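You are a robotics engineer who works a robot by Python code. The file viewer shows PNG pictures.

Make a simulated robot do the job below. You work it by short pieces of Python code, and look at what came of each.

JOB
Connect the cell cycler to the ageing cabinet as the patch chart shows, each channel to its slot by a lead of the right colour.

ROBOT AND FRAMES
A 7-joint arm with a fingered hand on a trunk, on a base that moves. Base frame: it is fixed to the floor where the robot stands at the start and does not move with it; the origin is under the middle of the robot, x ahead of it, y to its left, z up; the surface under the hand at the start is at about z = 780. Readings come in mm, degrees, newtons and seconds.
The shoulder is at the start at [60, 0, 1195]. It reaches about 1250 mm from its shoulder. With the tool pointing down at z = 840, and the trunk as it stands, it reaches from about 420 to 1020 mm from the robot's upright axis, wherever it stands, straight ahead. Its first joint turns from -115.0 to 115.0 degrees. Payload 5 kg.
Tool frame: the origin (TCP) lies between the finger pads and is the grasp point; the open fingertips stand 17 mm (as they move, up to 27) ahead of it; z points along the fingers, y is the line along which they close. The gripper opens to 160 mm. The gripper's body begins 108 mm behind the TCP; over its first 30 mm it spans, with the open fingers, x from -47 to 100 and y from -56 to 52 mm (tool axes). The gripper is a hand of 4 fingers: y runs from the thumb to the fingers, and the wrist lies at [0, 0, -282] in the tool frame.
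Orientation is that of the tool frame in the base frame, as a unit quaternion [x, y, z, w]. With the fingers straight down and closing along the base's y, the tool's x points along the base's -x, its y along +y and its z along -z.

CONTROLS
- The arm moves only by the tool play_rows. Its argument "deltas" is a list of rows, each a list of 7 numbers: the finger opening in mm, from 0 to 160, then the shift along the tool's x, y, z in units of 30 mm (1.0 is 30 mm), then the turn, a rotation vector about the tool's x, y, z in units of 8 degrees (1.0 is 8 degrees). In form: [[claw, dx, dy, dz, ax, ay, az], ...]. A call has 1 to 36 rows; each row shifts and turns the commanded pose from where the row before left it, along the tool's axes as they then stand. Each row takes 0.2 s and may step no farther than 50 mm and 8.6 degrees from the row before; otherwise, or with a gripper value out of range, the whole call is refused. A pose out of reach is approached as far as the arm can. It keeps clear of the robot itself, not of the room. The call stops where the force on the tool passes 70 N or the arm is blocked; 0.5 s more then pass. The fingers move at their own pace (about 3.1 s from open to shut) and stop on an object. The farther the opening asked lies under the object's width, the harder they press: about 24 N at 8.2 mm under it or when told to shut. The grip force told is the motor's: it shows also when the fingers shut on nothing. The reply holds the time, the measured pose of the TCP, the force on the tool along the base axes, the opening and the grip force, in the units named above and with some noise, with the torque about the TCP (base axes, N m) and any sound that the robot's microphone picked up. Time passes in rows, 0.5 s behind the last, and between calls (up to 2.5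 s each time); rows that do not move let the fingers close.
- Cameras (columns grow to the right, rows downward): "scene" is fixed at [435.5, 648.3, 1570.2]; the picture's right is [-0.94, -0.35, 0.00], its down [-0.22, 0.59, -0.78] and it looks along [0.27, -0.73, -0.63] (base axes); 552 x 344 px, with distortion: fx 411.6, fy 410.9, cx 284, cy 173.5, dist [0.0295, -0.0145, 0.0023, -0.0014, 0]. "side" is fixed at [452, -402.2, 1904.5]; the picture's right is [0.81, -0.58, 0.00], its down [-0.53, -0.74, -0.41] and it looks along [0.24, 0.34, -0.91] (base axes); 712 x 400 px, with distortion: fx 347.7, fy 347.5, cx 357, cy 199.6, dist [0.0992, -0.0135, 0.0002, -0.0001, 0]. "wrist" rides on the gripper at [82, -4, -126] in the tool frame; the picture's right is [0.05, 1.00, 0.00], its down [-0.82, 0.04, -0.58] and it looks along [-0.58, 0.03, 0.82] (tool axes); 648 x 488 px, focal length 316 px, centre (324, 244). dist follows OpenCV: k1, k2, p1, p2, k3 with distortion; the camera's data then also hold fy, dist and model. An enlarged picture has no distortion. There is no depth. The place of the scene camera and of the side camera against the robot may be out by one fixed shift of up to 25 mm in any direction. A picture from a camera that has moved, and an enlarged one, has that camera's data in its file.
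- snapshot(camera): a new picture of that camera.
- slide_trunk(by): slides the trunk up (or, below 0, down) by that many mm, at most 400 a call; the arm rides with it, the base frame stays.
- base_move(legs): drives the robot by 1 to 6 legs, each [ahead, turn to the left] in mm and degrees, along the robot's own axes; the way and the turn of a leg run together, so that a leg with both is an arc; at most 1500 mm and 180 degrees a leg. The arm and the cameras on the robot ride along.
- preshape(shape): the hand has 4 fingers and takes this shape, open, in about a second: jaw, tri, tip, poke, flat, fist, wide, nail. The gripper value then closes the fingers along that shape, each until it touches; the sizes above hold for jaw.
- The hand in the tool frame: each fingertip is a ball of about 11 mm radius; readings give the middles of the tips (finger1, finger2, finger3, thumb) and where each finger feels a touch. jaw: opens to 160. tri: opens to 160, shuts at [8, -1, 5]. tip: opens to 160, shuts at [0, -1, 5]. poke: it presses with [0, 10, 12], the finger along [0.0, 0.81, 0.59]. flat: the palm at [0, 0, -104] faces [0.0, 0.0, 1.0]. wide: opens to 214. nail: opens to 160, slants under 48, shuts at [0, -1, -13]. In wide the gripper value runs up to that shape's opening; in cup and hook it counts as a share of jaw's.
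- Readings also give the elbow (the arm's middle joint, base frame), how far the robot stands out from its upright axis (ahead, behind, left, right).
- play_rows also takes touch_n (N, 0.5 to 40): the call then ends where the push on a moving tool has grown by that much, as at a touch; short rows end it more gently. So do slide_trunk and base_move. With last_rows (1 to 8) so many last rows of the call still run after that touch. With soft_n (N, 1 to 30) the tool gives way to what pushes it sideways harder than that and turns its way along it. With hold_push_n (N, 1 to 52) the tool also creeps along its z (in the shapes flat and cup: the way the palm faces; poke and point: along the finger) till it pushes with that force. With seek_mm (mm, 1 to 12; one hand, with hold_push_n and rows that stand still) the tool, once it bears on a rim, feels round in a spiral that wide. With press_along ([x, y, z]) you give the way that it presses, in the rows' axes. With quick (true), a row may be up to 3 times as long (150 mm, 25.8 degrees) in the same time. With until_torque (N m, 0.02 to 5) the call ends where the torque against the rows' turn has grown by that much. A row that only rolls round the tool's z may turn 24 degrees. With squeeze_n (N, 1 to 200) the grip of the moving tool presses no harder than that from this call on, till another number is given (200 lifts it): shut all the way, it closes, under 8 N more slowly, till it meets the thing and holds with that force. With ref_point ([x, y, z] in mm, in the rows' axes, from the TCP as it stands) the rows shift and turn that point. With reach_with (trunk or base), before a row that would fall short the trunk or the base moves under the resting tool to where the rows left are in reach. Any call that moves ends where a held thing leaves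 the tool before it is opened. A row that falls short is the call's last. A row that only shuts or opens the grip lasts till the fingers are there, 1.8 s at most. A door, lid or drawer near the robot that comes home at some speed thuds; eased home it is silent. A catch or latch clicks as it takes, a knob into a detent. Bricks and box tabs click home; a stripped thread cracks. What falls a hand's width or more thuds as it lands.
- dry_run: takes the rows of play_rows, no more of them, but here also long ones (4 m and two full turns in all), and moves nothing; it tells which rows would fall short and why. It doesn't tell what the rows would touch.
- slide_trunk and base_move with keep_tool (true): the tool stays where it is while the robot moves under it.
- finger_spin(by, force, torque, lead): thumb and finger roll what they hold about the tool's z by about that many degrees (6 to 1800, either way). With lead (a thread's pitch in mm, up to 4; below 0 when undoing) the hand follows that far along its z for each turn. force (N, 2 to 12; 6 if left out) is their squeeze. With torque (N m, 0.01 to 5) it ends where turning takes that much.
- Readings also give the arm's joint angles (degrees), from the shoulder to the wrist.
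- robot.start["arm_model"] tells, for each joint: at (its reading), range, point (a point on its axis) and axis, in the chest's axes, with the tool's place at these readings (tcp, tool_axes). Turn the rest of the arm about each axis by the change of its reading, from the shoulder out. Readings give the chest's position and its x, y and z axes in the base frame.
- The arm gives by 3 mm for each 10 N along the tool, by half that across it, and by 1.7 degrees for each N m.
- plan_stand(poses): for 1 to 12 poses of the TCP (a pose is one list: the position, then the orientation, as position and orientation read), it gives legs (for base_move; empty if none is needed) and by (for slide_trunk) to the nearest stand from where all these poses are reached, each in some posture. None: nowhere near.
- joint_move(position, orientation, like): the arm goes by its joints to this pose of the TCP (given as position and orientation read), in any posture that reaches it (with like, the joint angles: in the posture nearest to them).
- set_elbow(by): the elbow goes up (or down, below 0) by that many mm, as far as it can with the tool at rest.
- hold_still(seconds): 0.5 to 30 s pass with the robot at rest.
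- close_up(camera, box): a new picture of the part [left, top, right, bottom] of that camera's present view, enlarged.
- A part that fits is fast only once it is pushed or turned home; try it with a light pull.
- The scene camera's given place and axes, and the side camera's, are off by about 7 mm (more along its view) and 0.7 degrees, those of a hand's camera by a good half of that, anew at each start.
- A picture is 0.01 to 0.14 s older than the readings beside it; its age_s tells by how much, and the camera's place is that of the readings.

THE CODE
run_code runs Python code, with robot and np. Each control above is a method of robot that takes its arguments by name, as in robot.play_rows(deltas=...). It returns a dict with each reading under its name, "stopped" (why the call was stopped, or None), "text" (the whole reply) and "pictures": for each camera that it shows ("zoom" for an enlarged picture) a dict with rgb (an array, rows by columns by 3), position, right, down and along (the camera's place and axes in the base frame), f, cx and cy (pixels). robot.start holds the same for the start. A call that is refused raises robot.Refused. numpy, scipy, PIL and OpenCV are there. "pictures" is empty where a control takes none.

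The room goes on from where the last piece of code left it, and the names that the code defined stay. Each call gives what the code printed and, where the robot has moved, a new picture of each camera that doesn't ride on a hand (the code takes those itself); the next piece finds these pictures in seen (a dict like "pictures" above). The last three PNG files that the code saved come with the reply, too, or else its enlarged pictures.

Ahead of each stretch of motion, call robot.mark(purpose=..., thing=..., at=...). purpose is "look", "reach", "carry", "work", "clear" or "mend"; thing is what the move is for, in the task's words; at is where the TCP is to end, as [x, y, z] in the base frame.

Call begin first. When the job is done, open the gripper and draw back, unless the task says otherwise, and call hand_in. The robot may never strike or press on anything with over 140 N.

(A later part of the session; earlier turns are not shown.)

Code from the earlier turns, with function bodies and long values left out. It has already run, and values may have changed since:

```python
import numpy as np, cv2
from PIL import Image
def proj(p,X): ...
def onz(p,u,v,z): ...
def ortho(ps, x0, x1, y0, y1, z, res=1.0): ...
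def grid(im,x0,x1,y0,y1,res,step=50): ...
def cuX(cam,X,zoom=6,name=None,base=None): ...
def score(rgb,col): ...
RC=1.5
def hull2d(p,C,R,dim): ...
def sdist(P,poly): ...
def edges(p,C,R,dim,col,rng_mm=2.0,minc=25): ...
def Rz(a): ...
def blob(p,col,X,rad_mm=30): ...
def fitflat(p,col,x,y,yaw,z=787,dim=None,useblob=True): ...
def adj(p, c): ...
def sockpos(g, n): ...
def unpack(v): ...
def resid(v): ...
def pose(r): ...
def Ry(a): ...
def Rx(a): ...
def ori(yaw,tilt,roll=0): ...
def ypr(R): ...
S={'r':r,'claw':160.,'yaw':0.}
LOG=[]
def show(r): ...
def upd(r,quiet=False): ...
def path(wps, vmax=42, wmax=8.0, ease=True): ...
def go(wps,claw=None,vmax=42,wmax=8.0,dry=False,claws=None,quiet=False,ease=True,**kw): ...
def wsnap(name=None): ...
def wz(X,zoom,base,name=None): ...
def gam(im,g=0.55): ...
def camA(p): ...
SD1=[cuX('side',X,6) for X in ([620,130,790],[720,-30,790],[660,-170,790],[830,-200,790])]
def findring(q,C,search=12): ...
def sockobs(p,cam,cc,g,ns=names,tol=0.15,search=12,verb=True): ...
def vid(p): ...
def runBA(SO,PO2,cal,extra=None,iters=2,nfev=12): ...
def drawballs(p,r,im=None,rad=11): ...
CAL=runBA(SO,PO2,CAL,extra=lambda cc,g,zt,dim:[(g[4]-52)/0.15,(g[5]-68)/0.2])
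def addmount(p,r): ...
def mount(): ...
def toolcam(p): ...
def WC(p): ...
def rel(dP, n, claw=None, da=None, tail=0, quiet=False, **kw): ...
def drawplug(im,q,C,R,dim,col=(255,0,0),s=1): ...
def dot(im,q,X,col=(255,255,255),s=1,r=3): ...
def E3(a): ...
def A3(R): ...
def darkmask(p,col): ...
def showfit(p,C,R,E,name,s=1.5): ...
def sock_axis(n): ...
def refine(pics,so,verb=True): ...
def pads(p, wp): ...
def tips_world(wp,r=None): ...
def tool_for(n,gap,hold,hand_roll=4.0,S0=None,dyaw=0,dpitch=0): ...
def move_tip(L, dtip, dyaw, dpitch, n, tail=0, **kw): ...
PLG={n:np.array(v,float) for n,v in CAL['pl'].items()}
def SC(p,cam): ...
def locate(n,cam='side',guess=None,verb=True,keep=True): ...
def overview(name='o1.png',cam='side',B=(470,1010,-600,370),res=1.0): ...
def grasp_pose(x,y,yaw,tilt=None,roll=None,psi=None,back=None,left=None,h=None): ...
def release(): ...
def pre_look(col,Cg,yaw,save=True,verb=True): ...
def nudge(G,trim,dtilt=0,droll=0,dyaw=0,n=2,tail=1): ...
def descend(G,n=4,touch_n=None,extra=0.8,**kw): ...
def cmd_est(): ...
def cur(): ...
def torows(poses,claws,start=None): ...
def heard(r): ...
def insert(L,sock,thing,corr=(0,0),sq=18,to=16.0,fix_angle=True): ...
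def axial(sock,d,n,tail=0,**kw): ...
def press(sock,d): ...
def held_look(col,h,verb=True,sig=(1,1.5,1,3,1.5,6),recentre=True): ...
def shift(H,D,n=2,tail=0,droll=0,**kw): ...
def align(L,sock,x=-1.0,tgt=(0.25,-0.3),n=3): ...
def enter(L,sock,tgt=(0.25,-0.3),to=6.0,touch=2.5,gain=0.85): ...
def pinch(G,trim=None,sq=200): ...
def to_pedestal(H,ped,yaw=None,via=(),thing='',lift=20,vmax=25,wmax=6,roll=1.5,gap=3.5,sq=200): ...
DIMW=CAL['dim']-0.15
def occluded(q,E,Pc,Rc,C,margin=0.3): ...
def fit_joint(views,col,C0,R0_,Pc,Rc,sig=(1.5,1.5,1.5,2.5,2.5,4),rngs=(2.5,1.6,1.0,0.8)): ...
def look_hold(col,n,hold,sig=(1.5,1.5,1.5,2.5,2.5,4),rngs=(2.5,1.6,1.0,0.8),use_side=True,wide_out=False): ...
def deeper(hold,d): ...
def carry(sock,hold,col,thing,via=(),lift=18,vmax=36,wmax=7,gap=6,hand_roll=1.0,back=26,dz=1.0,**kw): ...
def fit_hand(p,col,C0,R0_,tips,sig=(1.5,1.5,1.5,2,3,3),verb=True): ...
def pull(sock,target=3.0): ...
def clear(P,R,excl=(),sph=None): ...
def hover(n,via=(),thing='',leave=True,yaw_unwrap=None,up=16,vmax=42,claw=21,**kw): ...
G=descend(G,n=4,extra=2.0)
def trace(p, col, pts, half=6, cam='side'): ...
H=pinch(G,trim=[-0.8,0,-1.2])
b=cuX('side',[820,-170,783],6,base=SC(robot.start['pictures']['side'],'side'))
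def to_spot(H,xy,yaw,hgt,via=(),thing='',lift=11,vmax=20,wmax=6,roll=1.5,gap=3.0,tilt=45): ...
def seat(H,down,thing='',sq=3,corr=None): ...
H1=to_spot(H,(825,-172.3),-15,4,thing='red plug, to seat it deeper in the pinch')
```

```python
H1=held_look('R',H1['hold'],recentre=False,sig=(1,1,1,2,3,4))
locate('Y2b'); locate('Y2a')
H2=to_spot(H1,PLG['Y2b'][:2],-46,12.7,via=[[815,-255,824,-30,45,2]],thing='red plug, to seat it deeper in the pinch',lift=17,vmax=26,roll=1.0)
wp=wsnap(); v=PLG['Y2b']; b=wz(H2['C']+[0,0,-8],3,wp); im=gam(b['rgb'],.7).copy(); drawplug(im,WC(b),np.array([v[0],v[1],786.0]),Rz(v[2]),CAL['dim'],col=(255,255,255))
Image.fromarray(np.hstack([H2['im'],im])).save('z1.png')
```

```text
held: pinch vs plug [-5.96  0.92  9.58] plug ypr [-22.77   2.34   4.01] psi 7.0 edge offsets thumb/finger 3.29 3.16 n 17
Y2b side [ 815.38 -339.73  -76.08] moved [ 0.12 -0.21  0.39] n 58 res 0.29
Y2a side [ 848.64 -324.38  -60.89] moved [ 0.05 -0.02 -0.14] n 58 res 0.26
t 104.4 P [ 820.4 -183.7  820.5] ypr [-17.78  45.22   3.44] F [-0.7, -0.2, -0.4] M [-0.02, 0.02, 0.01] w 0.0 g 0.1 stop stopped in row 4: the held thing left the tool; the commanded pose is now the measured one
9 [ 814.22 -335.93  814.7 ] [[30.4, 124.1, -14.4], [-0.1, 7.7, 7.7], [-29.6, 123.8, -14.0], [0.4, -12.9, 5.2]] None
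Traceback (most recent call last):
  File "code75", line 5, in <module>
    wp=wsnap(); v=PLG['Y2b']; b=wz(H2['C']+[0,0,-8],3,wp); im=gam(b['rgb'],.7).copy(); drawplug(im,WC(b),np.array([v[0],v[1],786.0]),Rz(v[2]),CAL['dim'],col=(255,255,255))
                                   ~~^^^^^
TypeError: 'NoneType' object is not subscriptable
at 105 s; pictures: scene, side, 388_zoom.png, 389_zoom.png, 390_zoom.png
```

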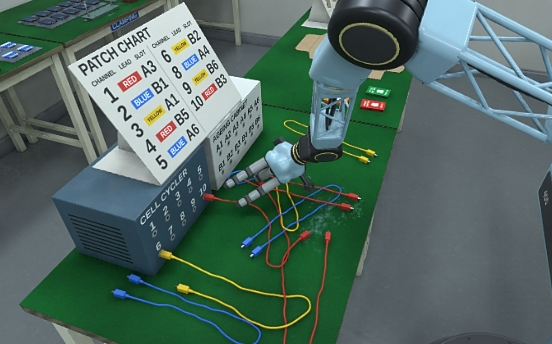

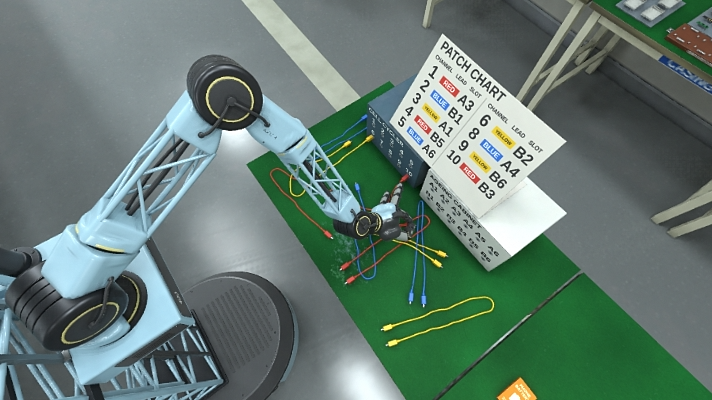

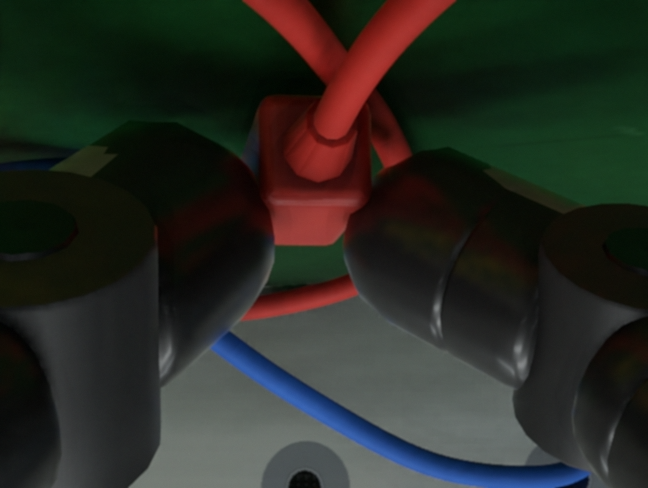

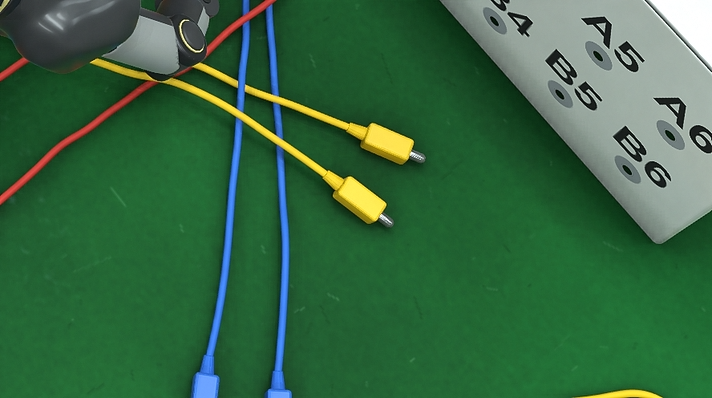

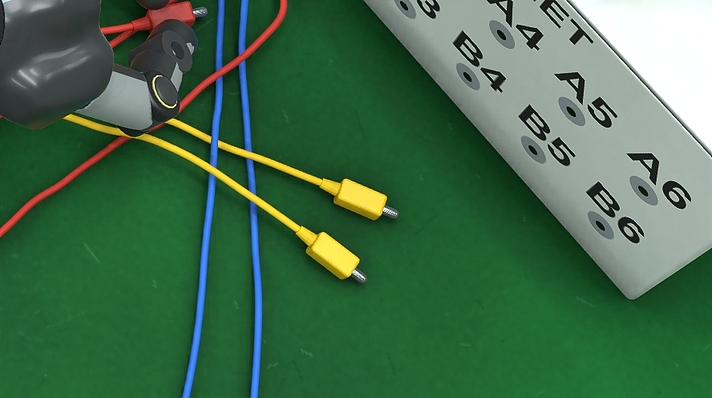

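```python
wp=wsnap(); a=wz([828,-176,788],3,wp)
C,Rp,E=fit_hand(a,'R',np.array([828,-176,786.0]),Rz(-23),[],sig=(8,8,4,10,6,10)); print(C,A3(Rp),len(E))
c=blob(WC(a),'R',[828,-176,787],40); print(c, onz(WC(a),c[0],c[1],786) if c is not None else None)
b=cuX('side',[830,-178,786],6,base=SC(robot.start['pictures']['side'],'side'))
im2=grid(ortho([SC(b,'side')],750,911,-260,-100,786,0.33),750,911,-260,-100,0.33,20)
Image.fromarray(np.hstack([showfit(a,C,Rp,E,None,s=1),im2[:488]])).save('z1.png')
```

```text
[ 823.49 -175.85  787.53] [-7.71  0.79 -4.96] 21
[277.67 220.5 ] [ 827.59 -183.74  786.  ]
at 108 s; pictures: z1.png
```

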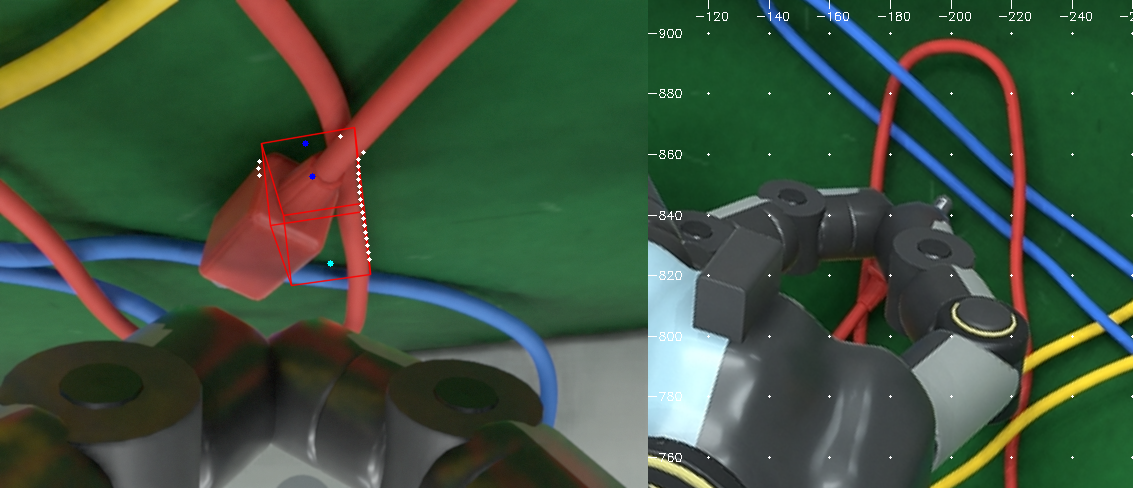

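```python
a=wz([827,-183,788],5,wp)
best=[]
for yaw in (-42,-34):
    for roll in (0,10,20):
        C,Rp,E=fit_hand(a,'R',np.array([827.5,-183.5,787.0]),E3([yaw,3,roll]),[],sig=(3,3,2,8,8,15))
        poly,rr=hull2d(WC(a),C,Rp,DIMW); d=(sdist(E,poly)-rr)/(rr/RC); best.append((-(np.abs(d)<0.25).sum(),C,Rp,E)); print(C,A3(Rp),len(E),(np.abs(d)<0.25).sum())
best.sort(key=lambda t:t[0]); _,C,Rp,E=best[0]
Image.fromarray(np.hstack([showfit(a,C,Rp,E,None,s=1),gam(a['rgb'],.7)])).save('z1.png')
```

```text
[ 824.17 -183.42  788.16] [-46.2  -11.2  -25.27] 41 24
[ 828.59 -186.14  786.99] [-38.2   -0.55  19.54] 43 43
[ 828.42 -186.1   787.06] [-38.07  -0.46  19.74] 43 43
[ 828.44 -186.1   787.05] [-38.06  -0.6   19.49] 43 42
[ 828.46 -186.11  787.03] [-38.05  -0.66  19.47] 43 43
[ 828.31 -186.06  787.11] [-37.99  -0.41  19.9 ] 43 43
at 110 s; pictures: z1.png
```

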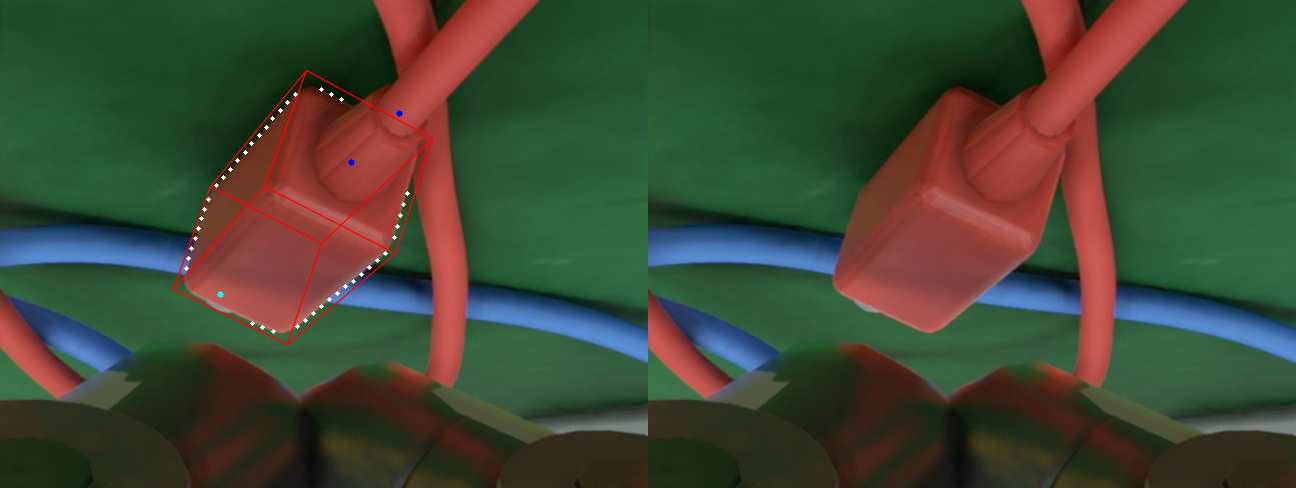

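```python
PLG['R2b']=np.array([828.4,-186.1,-38.0])
Pg,ag=grasp_pose(*PLG['R2b'],psi=3,left=-5.5,h=16.5,roll=0.5); print(Pg,ag,clear(Pg,ori(*ag),['R2b']))
Pc,Rc=toolcam(wp); off=pose(S['r'])[0]-Pc; lft=Rz(-38)[:,1]
robot.mark(purpose='mend',thing='red lead, plug for slot B3',at=[float(x) for x in Pg-9*lft])
r=go([[*(Pg+off+[0,0,17]),*ag],[*(Pg+off+[0,0,1]),*ag],[*(Pg+off-10.5*lft),*ag]],claw=27,vmax=5.5,wmax=5); print(r.get('touch'))
wp=wsnap(); Pc,Rc=toolcam(wp); a=wz(Pc+Rc@[0,0,9],3.2,wp); b=cuX('side',[822,-195,786],6,base=SC(robot.start['pictures']['side'],'side'))
im2=grid(ortho([SC(b,'side')],750,911,-260,-100,786,0.33),750,911,-260,-100,0.33,20)
Image.fromarray(np.hstack([gam(a['rgb'],.7),im2[:488]])).save('z1.png')
```

```text
[ 817.43 -183.26  801.18] [-35.   45.    0.5] [(15.9, 'cycler', 9), (28.3, '10', 7), (30.2, 'cabinet', 7)]
t 112.4 P [ 809.8 -190.8  803. ] ypr [-34.57  44.96   0.73] F [0.2, 0.3, 1.9] M [0.0, -0.04, -0.01] w 27.7 g 0.1 stop None
[None, [4.3, 17.2, 10.4], None, None]
at 113 s; pictures: scene, side, z1.png
```

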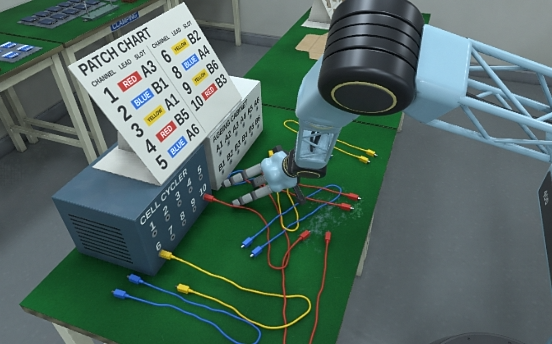

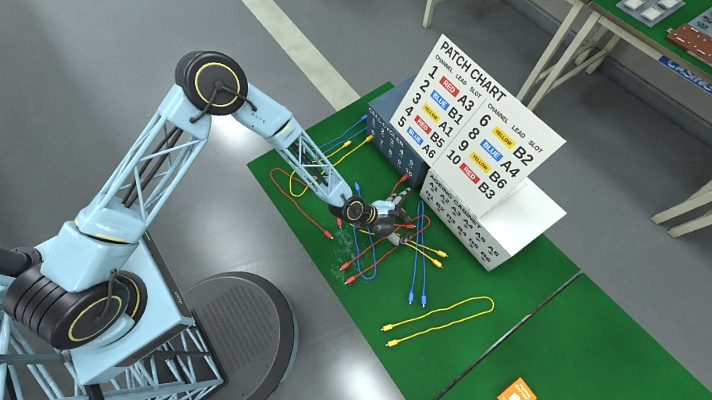

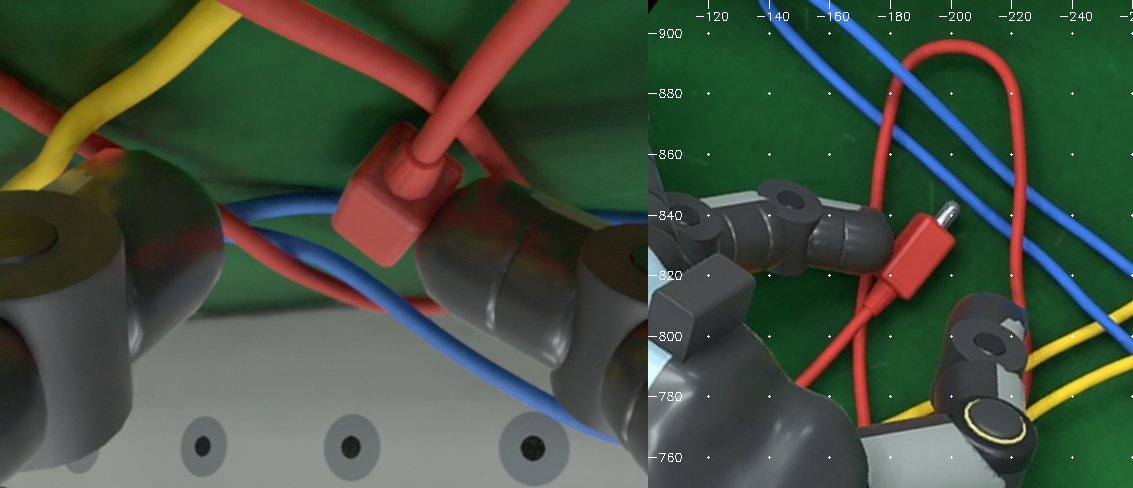

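```python
r=rel(list(-7*lft+[0,0,-1.0]),3,tail=1); print(r.get('touch'))
wp=wsnap(); Pc,Rc=toolcam(wp); a=wz(Pc+Rc@[0,0,9],3.2,wp); b=cuX('side',[822,-195,786],6,base=SC(robot.start['pictures']['side'],'side'))
im2=grid(ortho([SC(b,'side')],750,911,-260,-100,786,0.33),750,911,-260,-100,0.33,20)
Image.fromarray(np.hstack([gam(a['rgb'],.7),im2[:488]])).save('z1.png')
```

```text
t 113.8 P [ 805.6 -195.6  802.9] ypr [-34.54  45.07   0.88] F [1.1, 2.3, 7.3] M [0.15, -0.17, 0.02] w 28.4 g 0.1 stop None
[None, [5.5, 21.1, 10.8], None, None]
at 114 s; pictures: scene, side, z1.png
```

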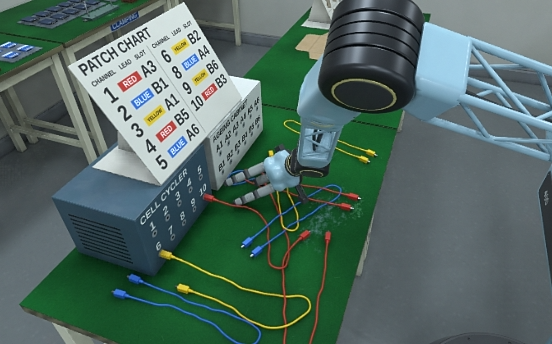

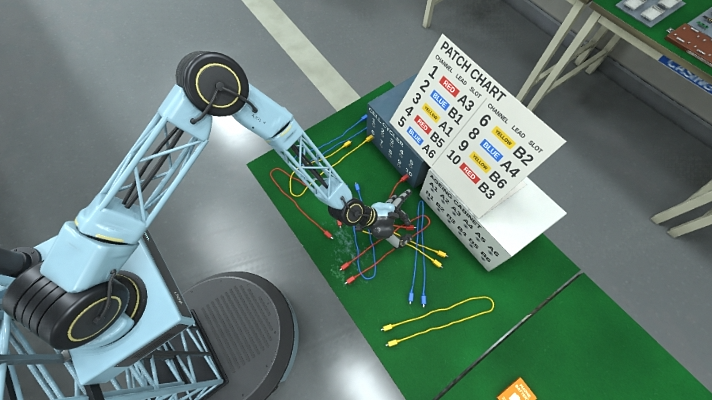

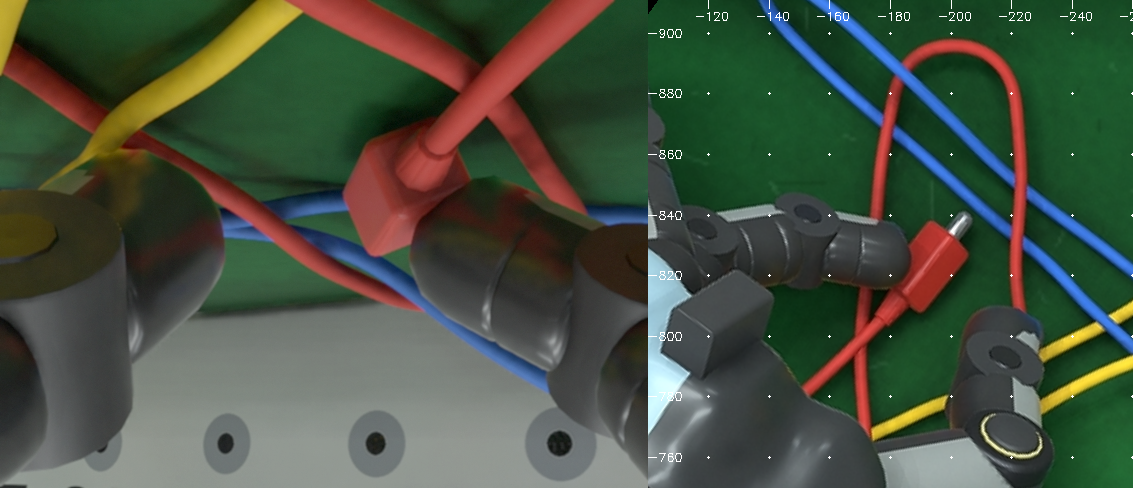

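```python
r=rel(list(5*lft+[0,0,14]),3,claw=21)
wp=wsnap(); Pc,Rc=toolcam(wp); a=wz([822,-196,788],4,wp)
best=[]
for roll in (0,30,60,90):
    c=blob(WC(a),'R',[822,-196,787],30); X=onz(WC(a),c[0],c[1],786.5)
    C,Rp,E=fit_hand(a,'R',X,E3([-37,0,roll]),[],sig=(3,3,2,8,8,15))
    poly,rr=hull2d(WC(a),C,Rp,DIMW); d=(sdist(E,poly)-rr)/(rr/RC); best.append((-(np.abs(d)<0.15).sum(),C,Rp,E)); print(C,A3(Rp),len(E),(np.abs(d)<0.15).sum())
best.sort(key=lambda t:t[0]); _,C,Rp,E=best[0]
Image.fromarray(np.hstack([showfit(a,C,Rp,E,None,s=1),gam(a['rgb'],.7)])).save('z1.png')
```

```text
t 115.3 P [ 809.  -191.3  815.6] ypr [-34.68  45.06   0.54] F [0.1, -0.8, 0.2] M [-0.02, -0.01, 0.02] w 20.2 g 0.0 stop None
[ 819.52 -193.82  787.53] [-45.06   1.76   0.89] 40 34
[ 817.74 -193.04  789.61] [-36.68  -1.84  29.76] 38 17
[ 818.62 -193.33  787.89] [-46.25   3.23  88.1 ] 43 35
[ 818.77 -193.4   787.83] [-46.37   3.26  88.34] 43 35
at 115 s; pictures: scene, side, z1.png
```

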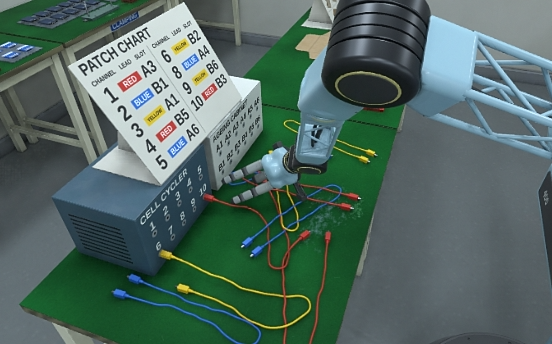

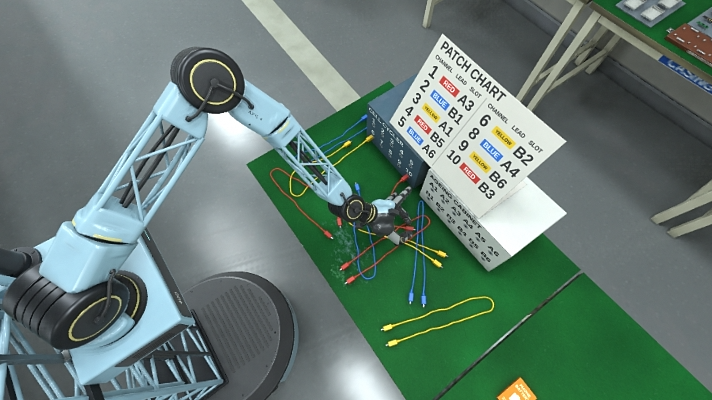

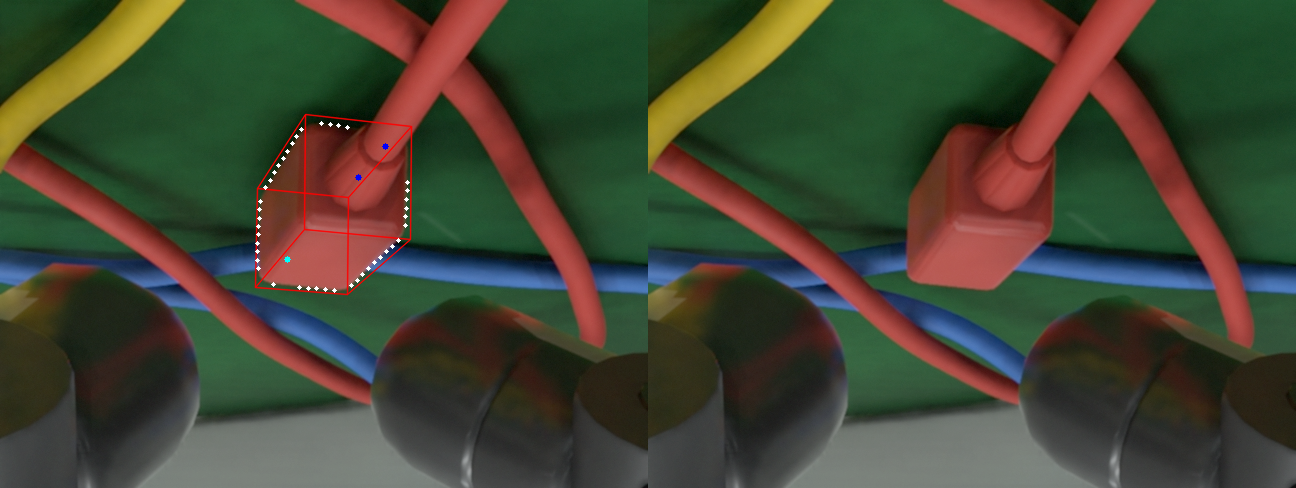

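```python
DIM0=CAL['dim'].copy()
def setside(on):
    global DIMW
    CAL['dim']=DIM0[[0,2,1]].copy() if on else DIM0.copy(); DIMW=CAL['dim']-0.15
setside(True)
def held_look(col,h,verb=True,sig=(1,1.5,1,3,1.5,6),recentre=True):
    wp=wsnap(); Pc,Rc=toolcam(wp); a1=wz(Pc+Rc@[0,0,8],4,wp)
    if recentre:
        c=h[0]+h[1][:,0]*(-7.0); h=(h[0]+[0,-1.8-c[1],0],h[1])
    C,Rp,E=fit_hand(a1,col,Pc+Rc@h[0],Rc@h[1],tips_world(wp),sig=sig,verb=False)
    d=Rp.T@(Pc+Rc@[0,-1.2,5]-C); rel_=(ypr(Rc)[2]-A3(Rp)[2]); s=np.sin(np.radians(rel_)); hh=CAL['dim'][2]/2
    ot,of=d[2]-hh-6.75*s,d[2]-hh+6.75*s
    if verb: print('held: pinch vs plug',d,'plug ypr',A3(Rp),'psi',round((ypr(Rc)[0]-A3(Rp)[0]+180)%360-180,1),'edge offsets thumb/finger %.2f %.2f'%(ot,of),'n',len(E))
    return dict(hold=(Rc.T@(C-Pc),Rc.T@Rp),im=showfit(a1,C,Rp,E,None,s=1),raw=gam(a1['rgb'],.7),C=C,Rp=Rp,Pc=Pc,Rc=Rc,col=col,off=(ot,of),d=d)
G=pre_look('R',[819,-193.5,787.3],-45.5); G['n']='R2b'; G['kw']={'psi':4,'left':1.8}; PLG['R2b']=np.array([*G['C'][:2],A3(G['Rp'])[0]])
G=descend(G,n=4,extra=2.6)
```

```text
pinch vs plug centre (along, left, up) [-5.38 -6.53 24.15] ball height 30.9 psi 12.2 tilt, roll [44.99  0.56] n 43 C [ 818.88 -193.44  787.73]
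t 116.7 P [ 813.8 -185.4  798.7] ypr [-43.17  44.89   0.05] F [-1.4, -0.1, 5.3] M [0.37, -0.21, -0.02] w 20.9 g 0.0 stop None
shift [  5.42   7.19 -18.48] touch [[36.4, 126.3, -9.9], None, None, [8.1, -26.0, 18.6]]
pinch vs plug centre (along, left, up) [-3.89  1.56  7.77] ball height 14.5 psi 3.5 tilt, roll [44.85  0.16] n 40 C [ 816.92 -192.54  787.96]
at 117 s; pictures: scene, side, z1.png
```

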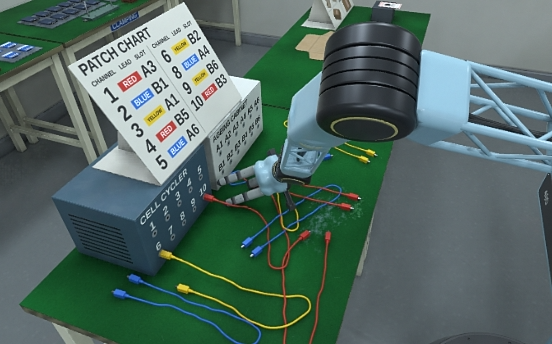

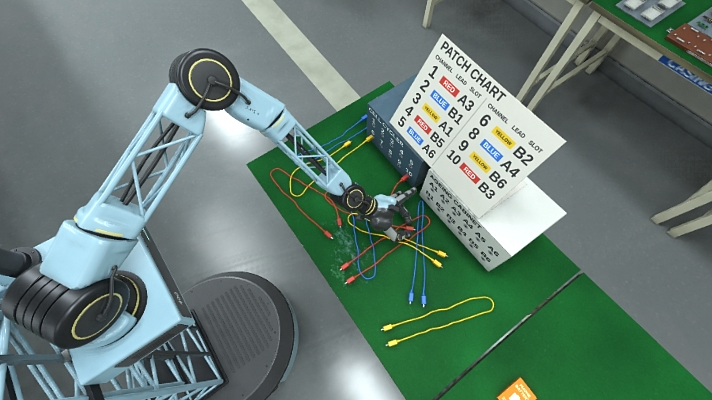

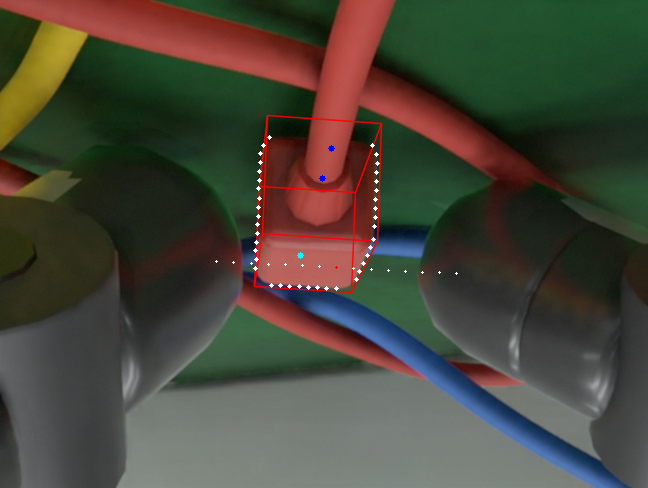

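```python
wp=wsnap(); Pc,Rc=toolcam(wp); a=wz(Pc+Rc@[0,0,10],6,wp); ims=[]
for sd_ in (False,True):
    setside(sd_)
    C,Rp,E=fit_hand(a,'R',G['C']+[2,-2,1.0],E3([-46.5,2,0]),[],sig=(4,3,3,4,6,5))
    poly,rr=hull2d(WC(a),C,Rp,DIMW); d=(sdist(E,poly)-rr)/(rr/RC); print(sd_,C,A3(Rp),len(E),(np.abs(d)<0.12).sum(),Rp.T@(Pc+Rc@[0,-1.2,5]-C))
    ims.append(showfit(a,C,Rp,E,None,s=1))
Image.fromarray(np.hstack(ims)).save('z1.png')
```

```text
False [ 819.14 -194.62  787.83] [-45.26   1.58  -0.01] 41 39 [-7.09  1.59  7.71]
True [ 816.29 -191.98  788.94] [-46.33   4.84  -0.55] 41 36 [-3.58  1.64  6.53]
at 117 s; pictures: z1.png
```

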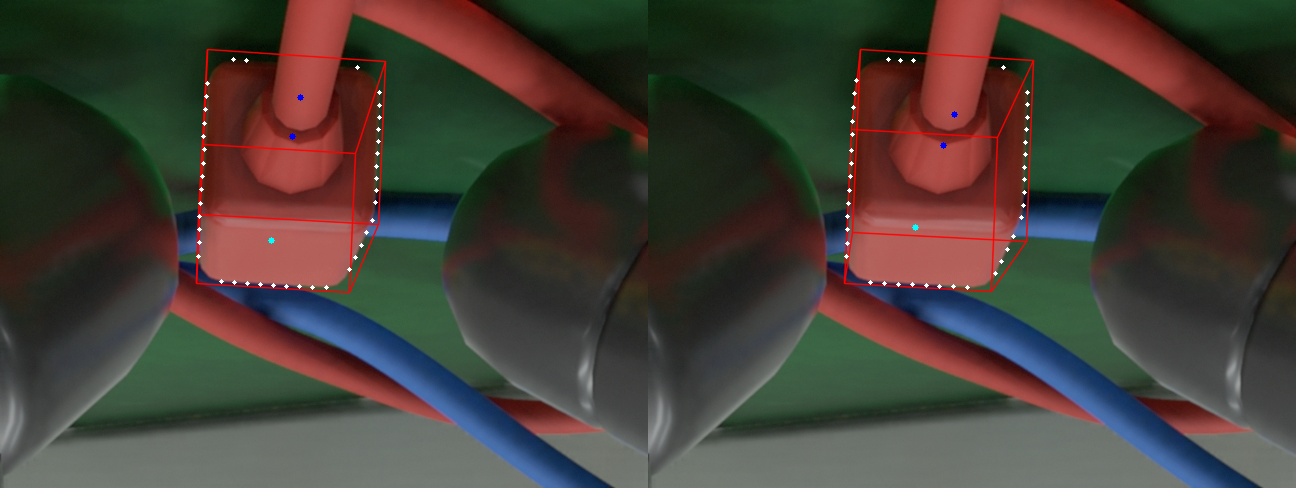

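```python
setside(False)
C,Rp=np.array([819.14,-194.62,787.83]),E3([-45.26,1.58,0]); G.update(C=C,Rp=Rp,Pc=Pc,Rc=Rc,hold=(Rc.T@(C-Pc),Rc.T@Rp))
H=pinch(G,trim=[0,0.8,0.2])
```

```text
t 117.9 P [ 815.2 -184.4  799.1] ypr [-43.2   44.69   0.13] F [-0.8, 0.6, 6.3] M [0.69, -0.42, 0.16] w 7.7 g 23.6 stop None
[[30.3, 124.2, -13.6], [0.1, 12.6, 5.9], [-30.1, 121.0, -11.2], [0.7, -17.1, 3.7]] [[36.0, 123.8, -8.6], [1.2, 5.2, 5.8], None, [0.8, -7.8, 6.2]]
held: pinch vs plug [-6.89  0.92  7.78] plug ypr [-47.87   1.22   0.85] psi 4.9 edge offsets thumb/finger 1.47 1.37 n 19
at 118 s; pictures: scene, side, z1.png
```

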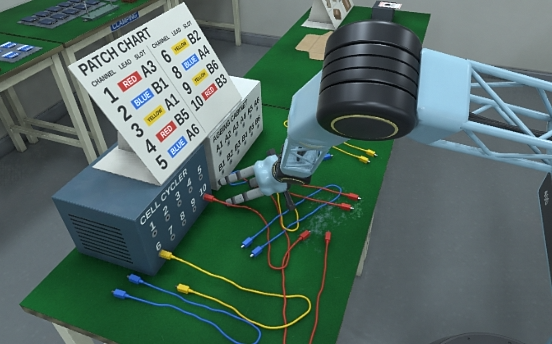

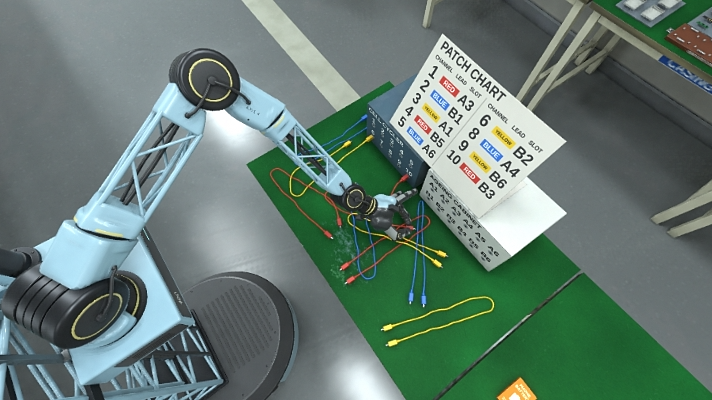

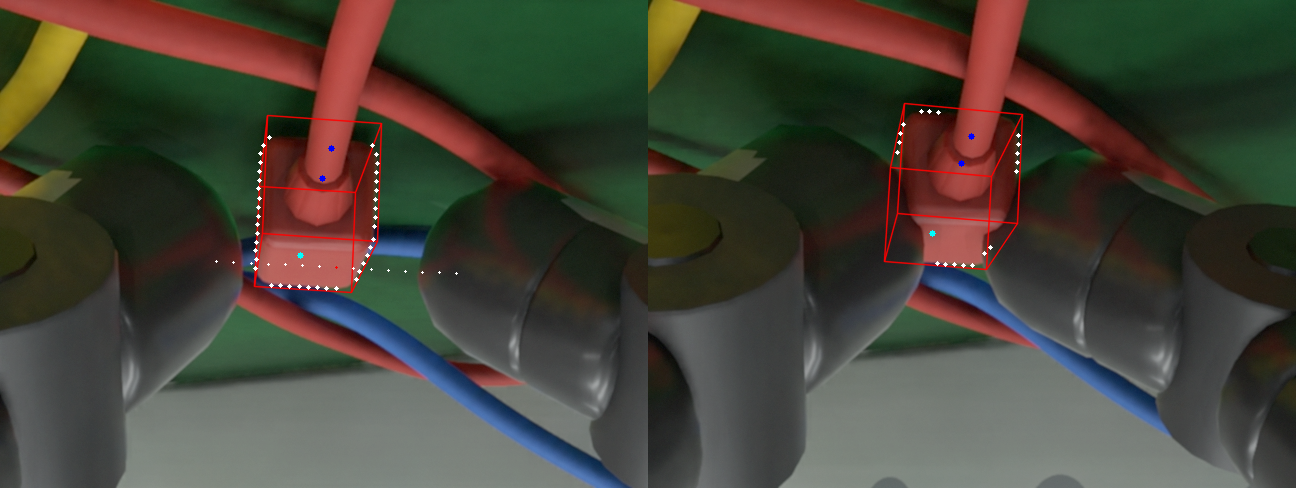

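```python
HOLD=H['hold']
L=carry('B3',HOLD,'R','red lead, plug for slot B3',via=[[832,-225,834,-18,44.5,0.5]],vmax=22,wmax=6,gap=6,dz=0.5,sig=(1,1,1,2,2,3))
d=L['Rp'].T@(L['Pc']+L['Rc']@[0,-1.2,5]-L['C']); print(d)
```

```text
rows 13 target [ 890.59 -256.32  834.77] [ 5.31 46.07  1.  ]
t 121.1 P [ 891.9 -255.5  833.9] ypr [ 5.63 46.31  1.21] F [-1.2, 0.6, -0.2] M [0.01, 0.02, -0.02] w 8.4 g 11.0 stop None
[[29.6, 93.6, 4.5], [-0.8, 14.4, 6.7], [-29.8, 93.1, 5.0], [0.7, -17.1, 3.7]] [None, [1.4, 5.5, 6.3], None, [1.4, -7.5, 5.7]]
sockets ['A2', 'A3', 'B1', 'B5'] ['A2', 'A3', 'A4', 'A5', 'B2', 'B3', 'B4', 'B5'] edges [14, 11] fit [-1.73  0.65  0.07  0.54  0.98  1.02]
plug ypr [1.39 0.78 2.86] hand [ 5.74 46.27  1.28] pinch vs plug [-5.23 -0.34  7.63] TIP-SOCKET [-6.76  1.77  0.05] sd 0.34 0.24
[-5.29  0.46  7.61]
at 121 s; pictures: scene, side, z1.png
```

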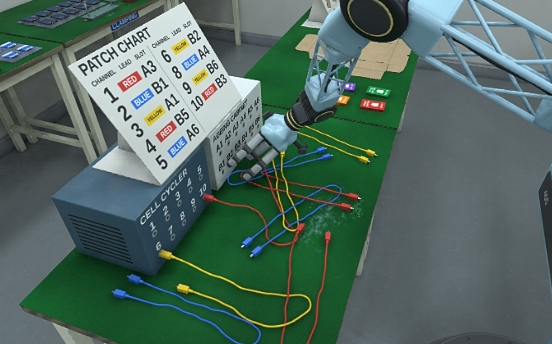

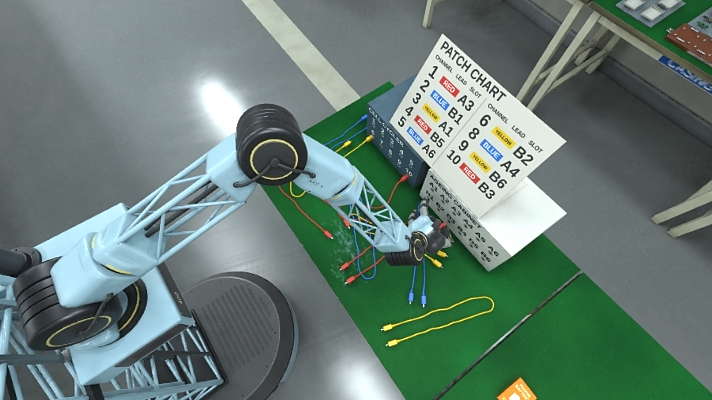

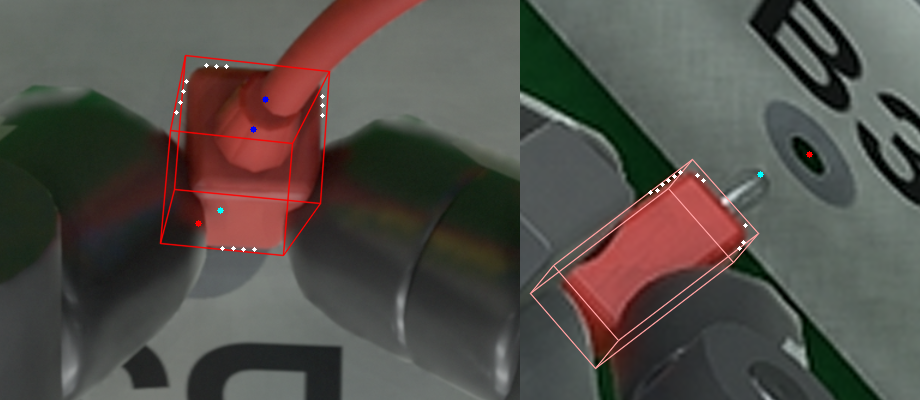

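```python
print(L.keys()); print(cur())
```

```text
dict_keys(['wp', 'a', 'b', 'wide', 'so', 'C', 'Rp', 'Pc', 'Rc', 'tip', 'hold', 'col'])
(array([ 891.9, -255.5,  833.9]), array([[-0.69, -0.1 ,  0.72],
       [-0.05,  0.99,  0.09],
       [-0.72,  0.02, -0.69]]), array([ 5.63, 46.31,  1.21]))
at 121 s; pictures: none, as the robot has not moved
```

```python
S0=sockpos(CAL['g'],'B3')
robot.mark(purpose='work',thing='red plug into slot B3',at=[float(x) for x in L['Pc']+[16,-1.8,0]])
r=align(L,'B3',x=-2.0,tgt=(0,0))
L=look_hold('R','B3',L['hold'])
```

```text
t 122.0 P [ 895.4 -257.4  834.6] ypr [ 5.63 46.31  1.21] F [-0.7, 0.6, 0.3] M [0.0, 0.01, 0.01] w 8.4 g 10.8 stop None
sockets ['A2', 'A3', 'B1', 'B5'] ['A2', 'A3', 'A4', 'A5', 'B2', 'B3', 'B4', 'B5'] edges [14, 11] fit [-0.45 -0.04  0.11  0.26  0.57  1.57]
plug ypr [1.66 1.25 4.44] hand [ 5.73 46.35  1.27] pinch vs plug [-4.86 -0.08  7.48] TIP-SOCKET [-2.82  1.05  0.74] sd 0.32 0.25
at 122 s; pictures: scene, side, z1.png
```

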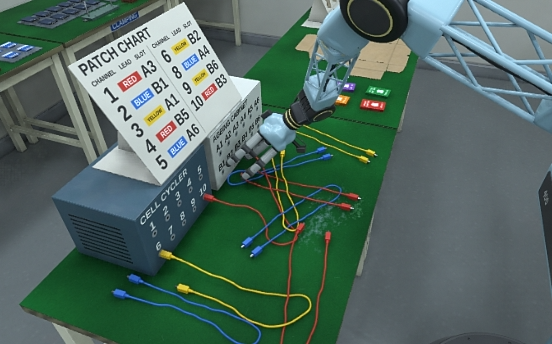

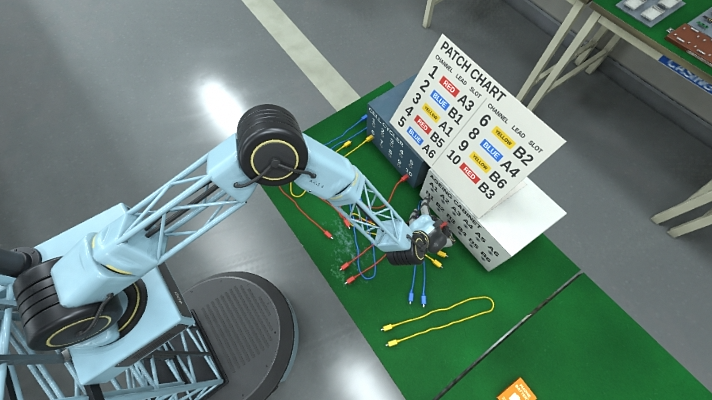

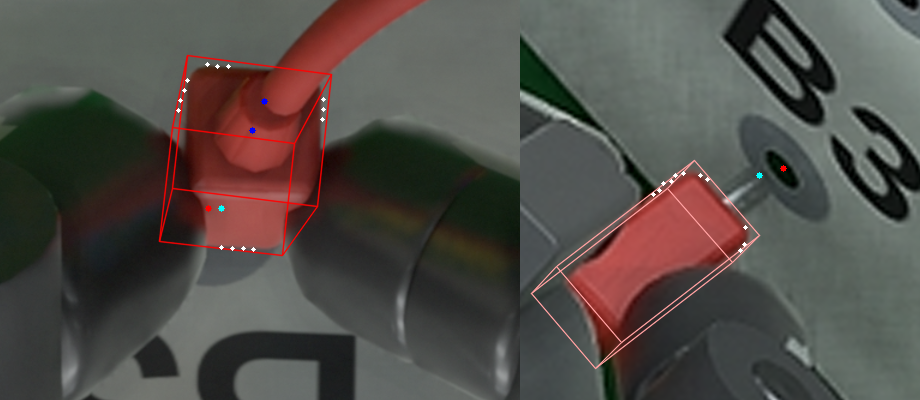

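```python
r=enter(L,'B3',tgt=(0,0),to=4.0,touch=4.0,gain=0.75)
L2=look_hold('R','B3',L['hold'])
```

```text
t 123.9 P [ 901.1 -258.1  834.6] ypr [ 5.63 46.31  1.21] F [-3.5, 0.8, 0.7] M [0.02, 0.02, 0.03] w 8.8 g 24.0 stop None
[] [None, [0.4, 6.8, 6.5], None, [1.7, -6.3, 5.9]]
sockets ['A2', 'A3', 'B1', 'B5'] ['A2', 'A3', 'A4', 'A5', 'B2', 'B3', 'B4', 'B5'] edges [13, 10] fit [-0.89  0.24  0.12  0.78  0.28  0.1 ]
plug ypr [2.46 1.51 4.56] hand [ 5.73 46.32  1.28] pinch vs plug [-4.01 -0.25  7.34] TIP-SOCKET [2.53 0.41 0.24] sd 0.27 0.26
at 125 s; pictures: scene, side, z1.png
```

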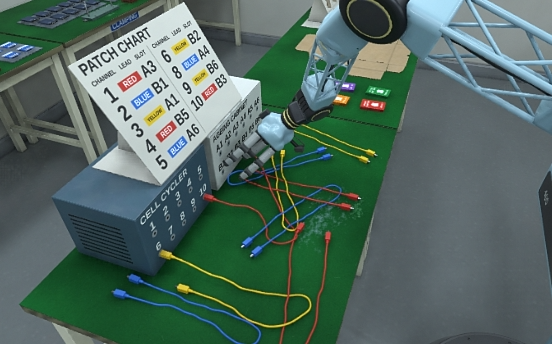

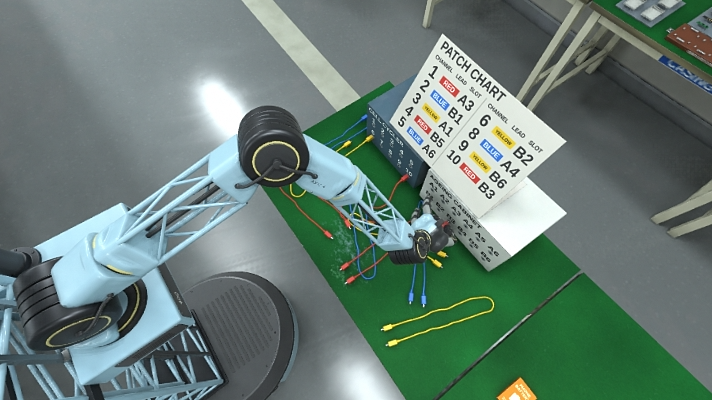

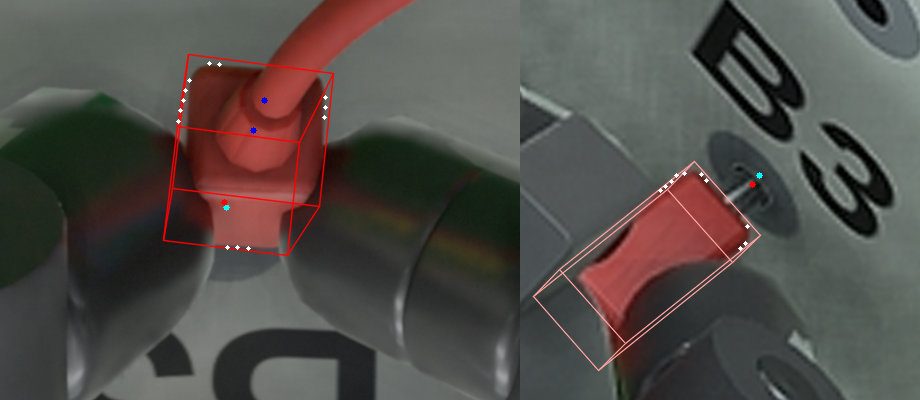

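```python
r=move_tip(L2,[11.0,-0.3,-0.2],0,0,6,tail=1,touch_n=13); print(heard(r),r.get('touch'))
L3=look_hold('R','B3',L2['hold'])
```

```text
t 126.5 P [ 908.  -257.5  833.8] ypr [ 5.99 46.16  1.19] F [-12.4, 1.0, 2.9] M [0.03, -0.02, 0.3] w 9.2 g 24.1 stop None
[] [None, [0.8, 5.9, 6.0], [-36.0, 95.3, 10.7], [2.1, -6.9, 6.5]]
sockets ['A3', 'B1', 'B5'] ['A2', 'A3', 'A4', 'A5', 'B2', 'B4', 'B5'] edges [13, 11] fit [-0.53  0.17 -0.15 -0.04 -0.64  1.27]
plug ypr [2.76 1.01 5.81] hand [ 6.12 46.17  1.28] pinch vs plug [-3.39 -0.26  7.54] TIP-SOCKET [8.19 0.27 0.19] sd 0.27 0.27
at 127 s; pictures: scene, side, z1.png
```

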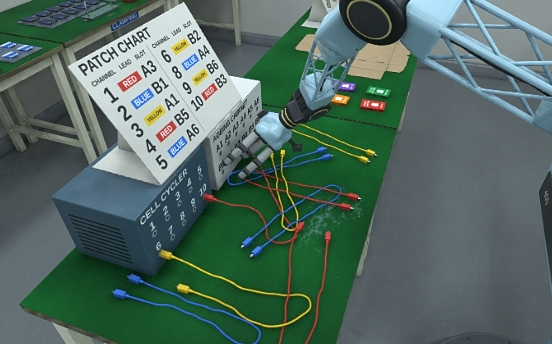

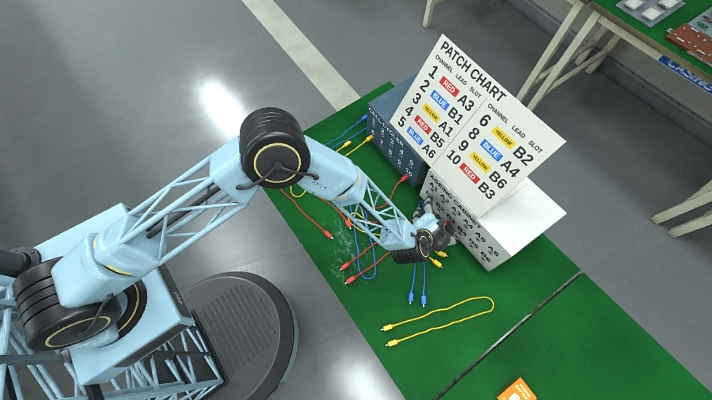

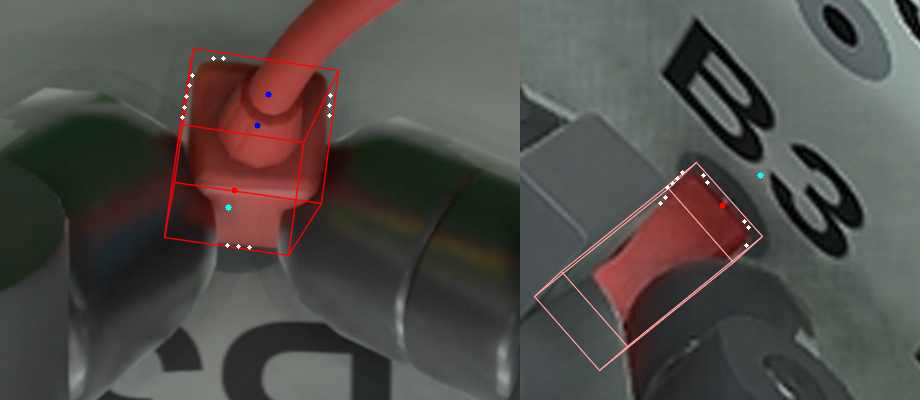

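```python
def press2(sock,d,dyaw=0.0,n=2,tail=1,**kw):
    # press along the socket axis, turning the hand a little about the pinch
    P,R,a=cur(); ax=Rz(sock_axis(sock))[:,0]; pin=P+R@[0,-1.2,5]; ps=[]
    for i in range(n):
        k=(i+1)/n; Rk=Rz(dyaw*k)@R; ps.append((pin+ax*d*k-Rk@[0,-1.2,5],Rk))
    ps+=[ps[-1]]*tail
    r=upd(robot.play_rows(deltas=torows(ps,[S['claw']]*len(ps),(P,R)),**kw)); print(heard(r),r.get('touch')); return r
print(cur())
r=press2('B3',3.0,1.2,touch_n=12)
```

```text
(array([ 911.02, -257.51,  832.24]), array([[-0.69, -0.1 ,  0.72],
       [-0.05,  1.  ,  0.08],
       [-0.72,  0.02, -0.69]]), array([ 5.48, 46.12,  1.14]))
t 127.6 P [ 909.7 -259.9  835.3] ypr [ 7.16 45.97  1.32] F [-15.9, 1.4, 2.3] M [0.03, 0.03, 0.23] w 9.3 g 24.8 stop None
[] [None, [1.3, 6.4, 6.5], [-36.7, 94.2, 11.0], [1.5, -6.6, 5.7]]
at 128 s; pictures: scene, side
```

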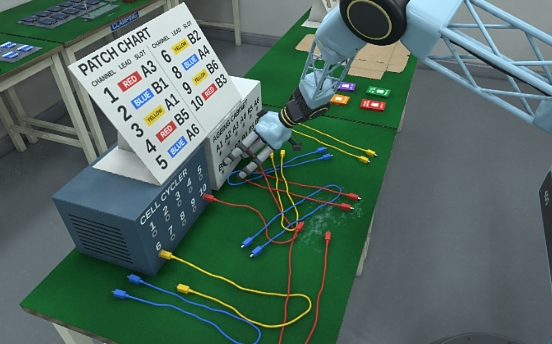

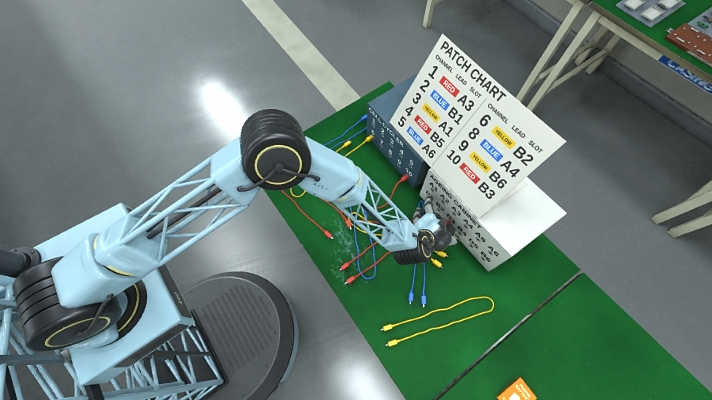

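```python
print(S['r']['text'])
L3=look_hold('R','B3',L3['hold'])
for k in LOG[-4:]: print([l for l in k['text'].split('\n') if 'heard' in l or 'snap' in l])
```

```text
clock: 127.6
position: [909.7, -259.9, 835.3]
orientation: [-0.053, 0.919, 0.035, 0.389]
ft_force: [-15.9, 1.4, 2.3]
ft_torque: [0.03, 0.03, 0.23]
grip_width: 9.3
grasp_force: 24.8
shape: tip
fingertips: [[30.3, 94.6, 3.7], [0.1, 12.6, 5.2], [-30.2, 95.9, 4.5], [0.3, -15.9, 2.4]]
touch: [-, [1.3, 6.4, 6.5], [-36.7, 94.2, 11.0], [1.5, -6.6, 5.7]]
joint angles: [3.7, 64.0, -29.2, 91.9, -59.0, -43.1, -34.6]
elbow: [524.0, -51.3, 1380.1]
joints allow a turn about the tool's z of: [360.0, -180.0]
trunk travel left (down, up): [-550.0, 440.0]
robot x, y, heading: [3.1, -1.0, -0.1]
stands out: [939.0, 310.0, 350.0, 357.0]
chest position: [-1.9, -0.4, 1195.7]
chest axes: [[1.0, 0.0, 0.0008], [0.0, 1.0, -0.0002], [-0.0008, 0.0002, 1.0]]
sockets ['A3', 'B1', 'B5'] ['A2', 'A3', 'A4', 'A5', 'B2', 'B4', 'B5'] edges [14, 8] fit [-0.19  0.17 -0.08 -0.26  0.32  0.81]
plug ypr [3.62 1.49 6.6 ] hand [ 7.2  46.04  1.27] pinch vs plug [-3.24 -0.34  7.61] TIP-SOCKET [9.57 0.41 0.07] sd 0.26 0.28
[]
[]
[]
[]
at 128 s; pictures: z1.png
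```

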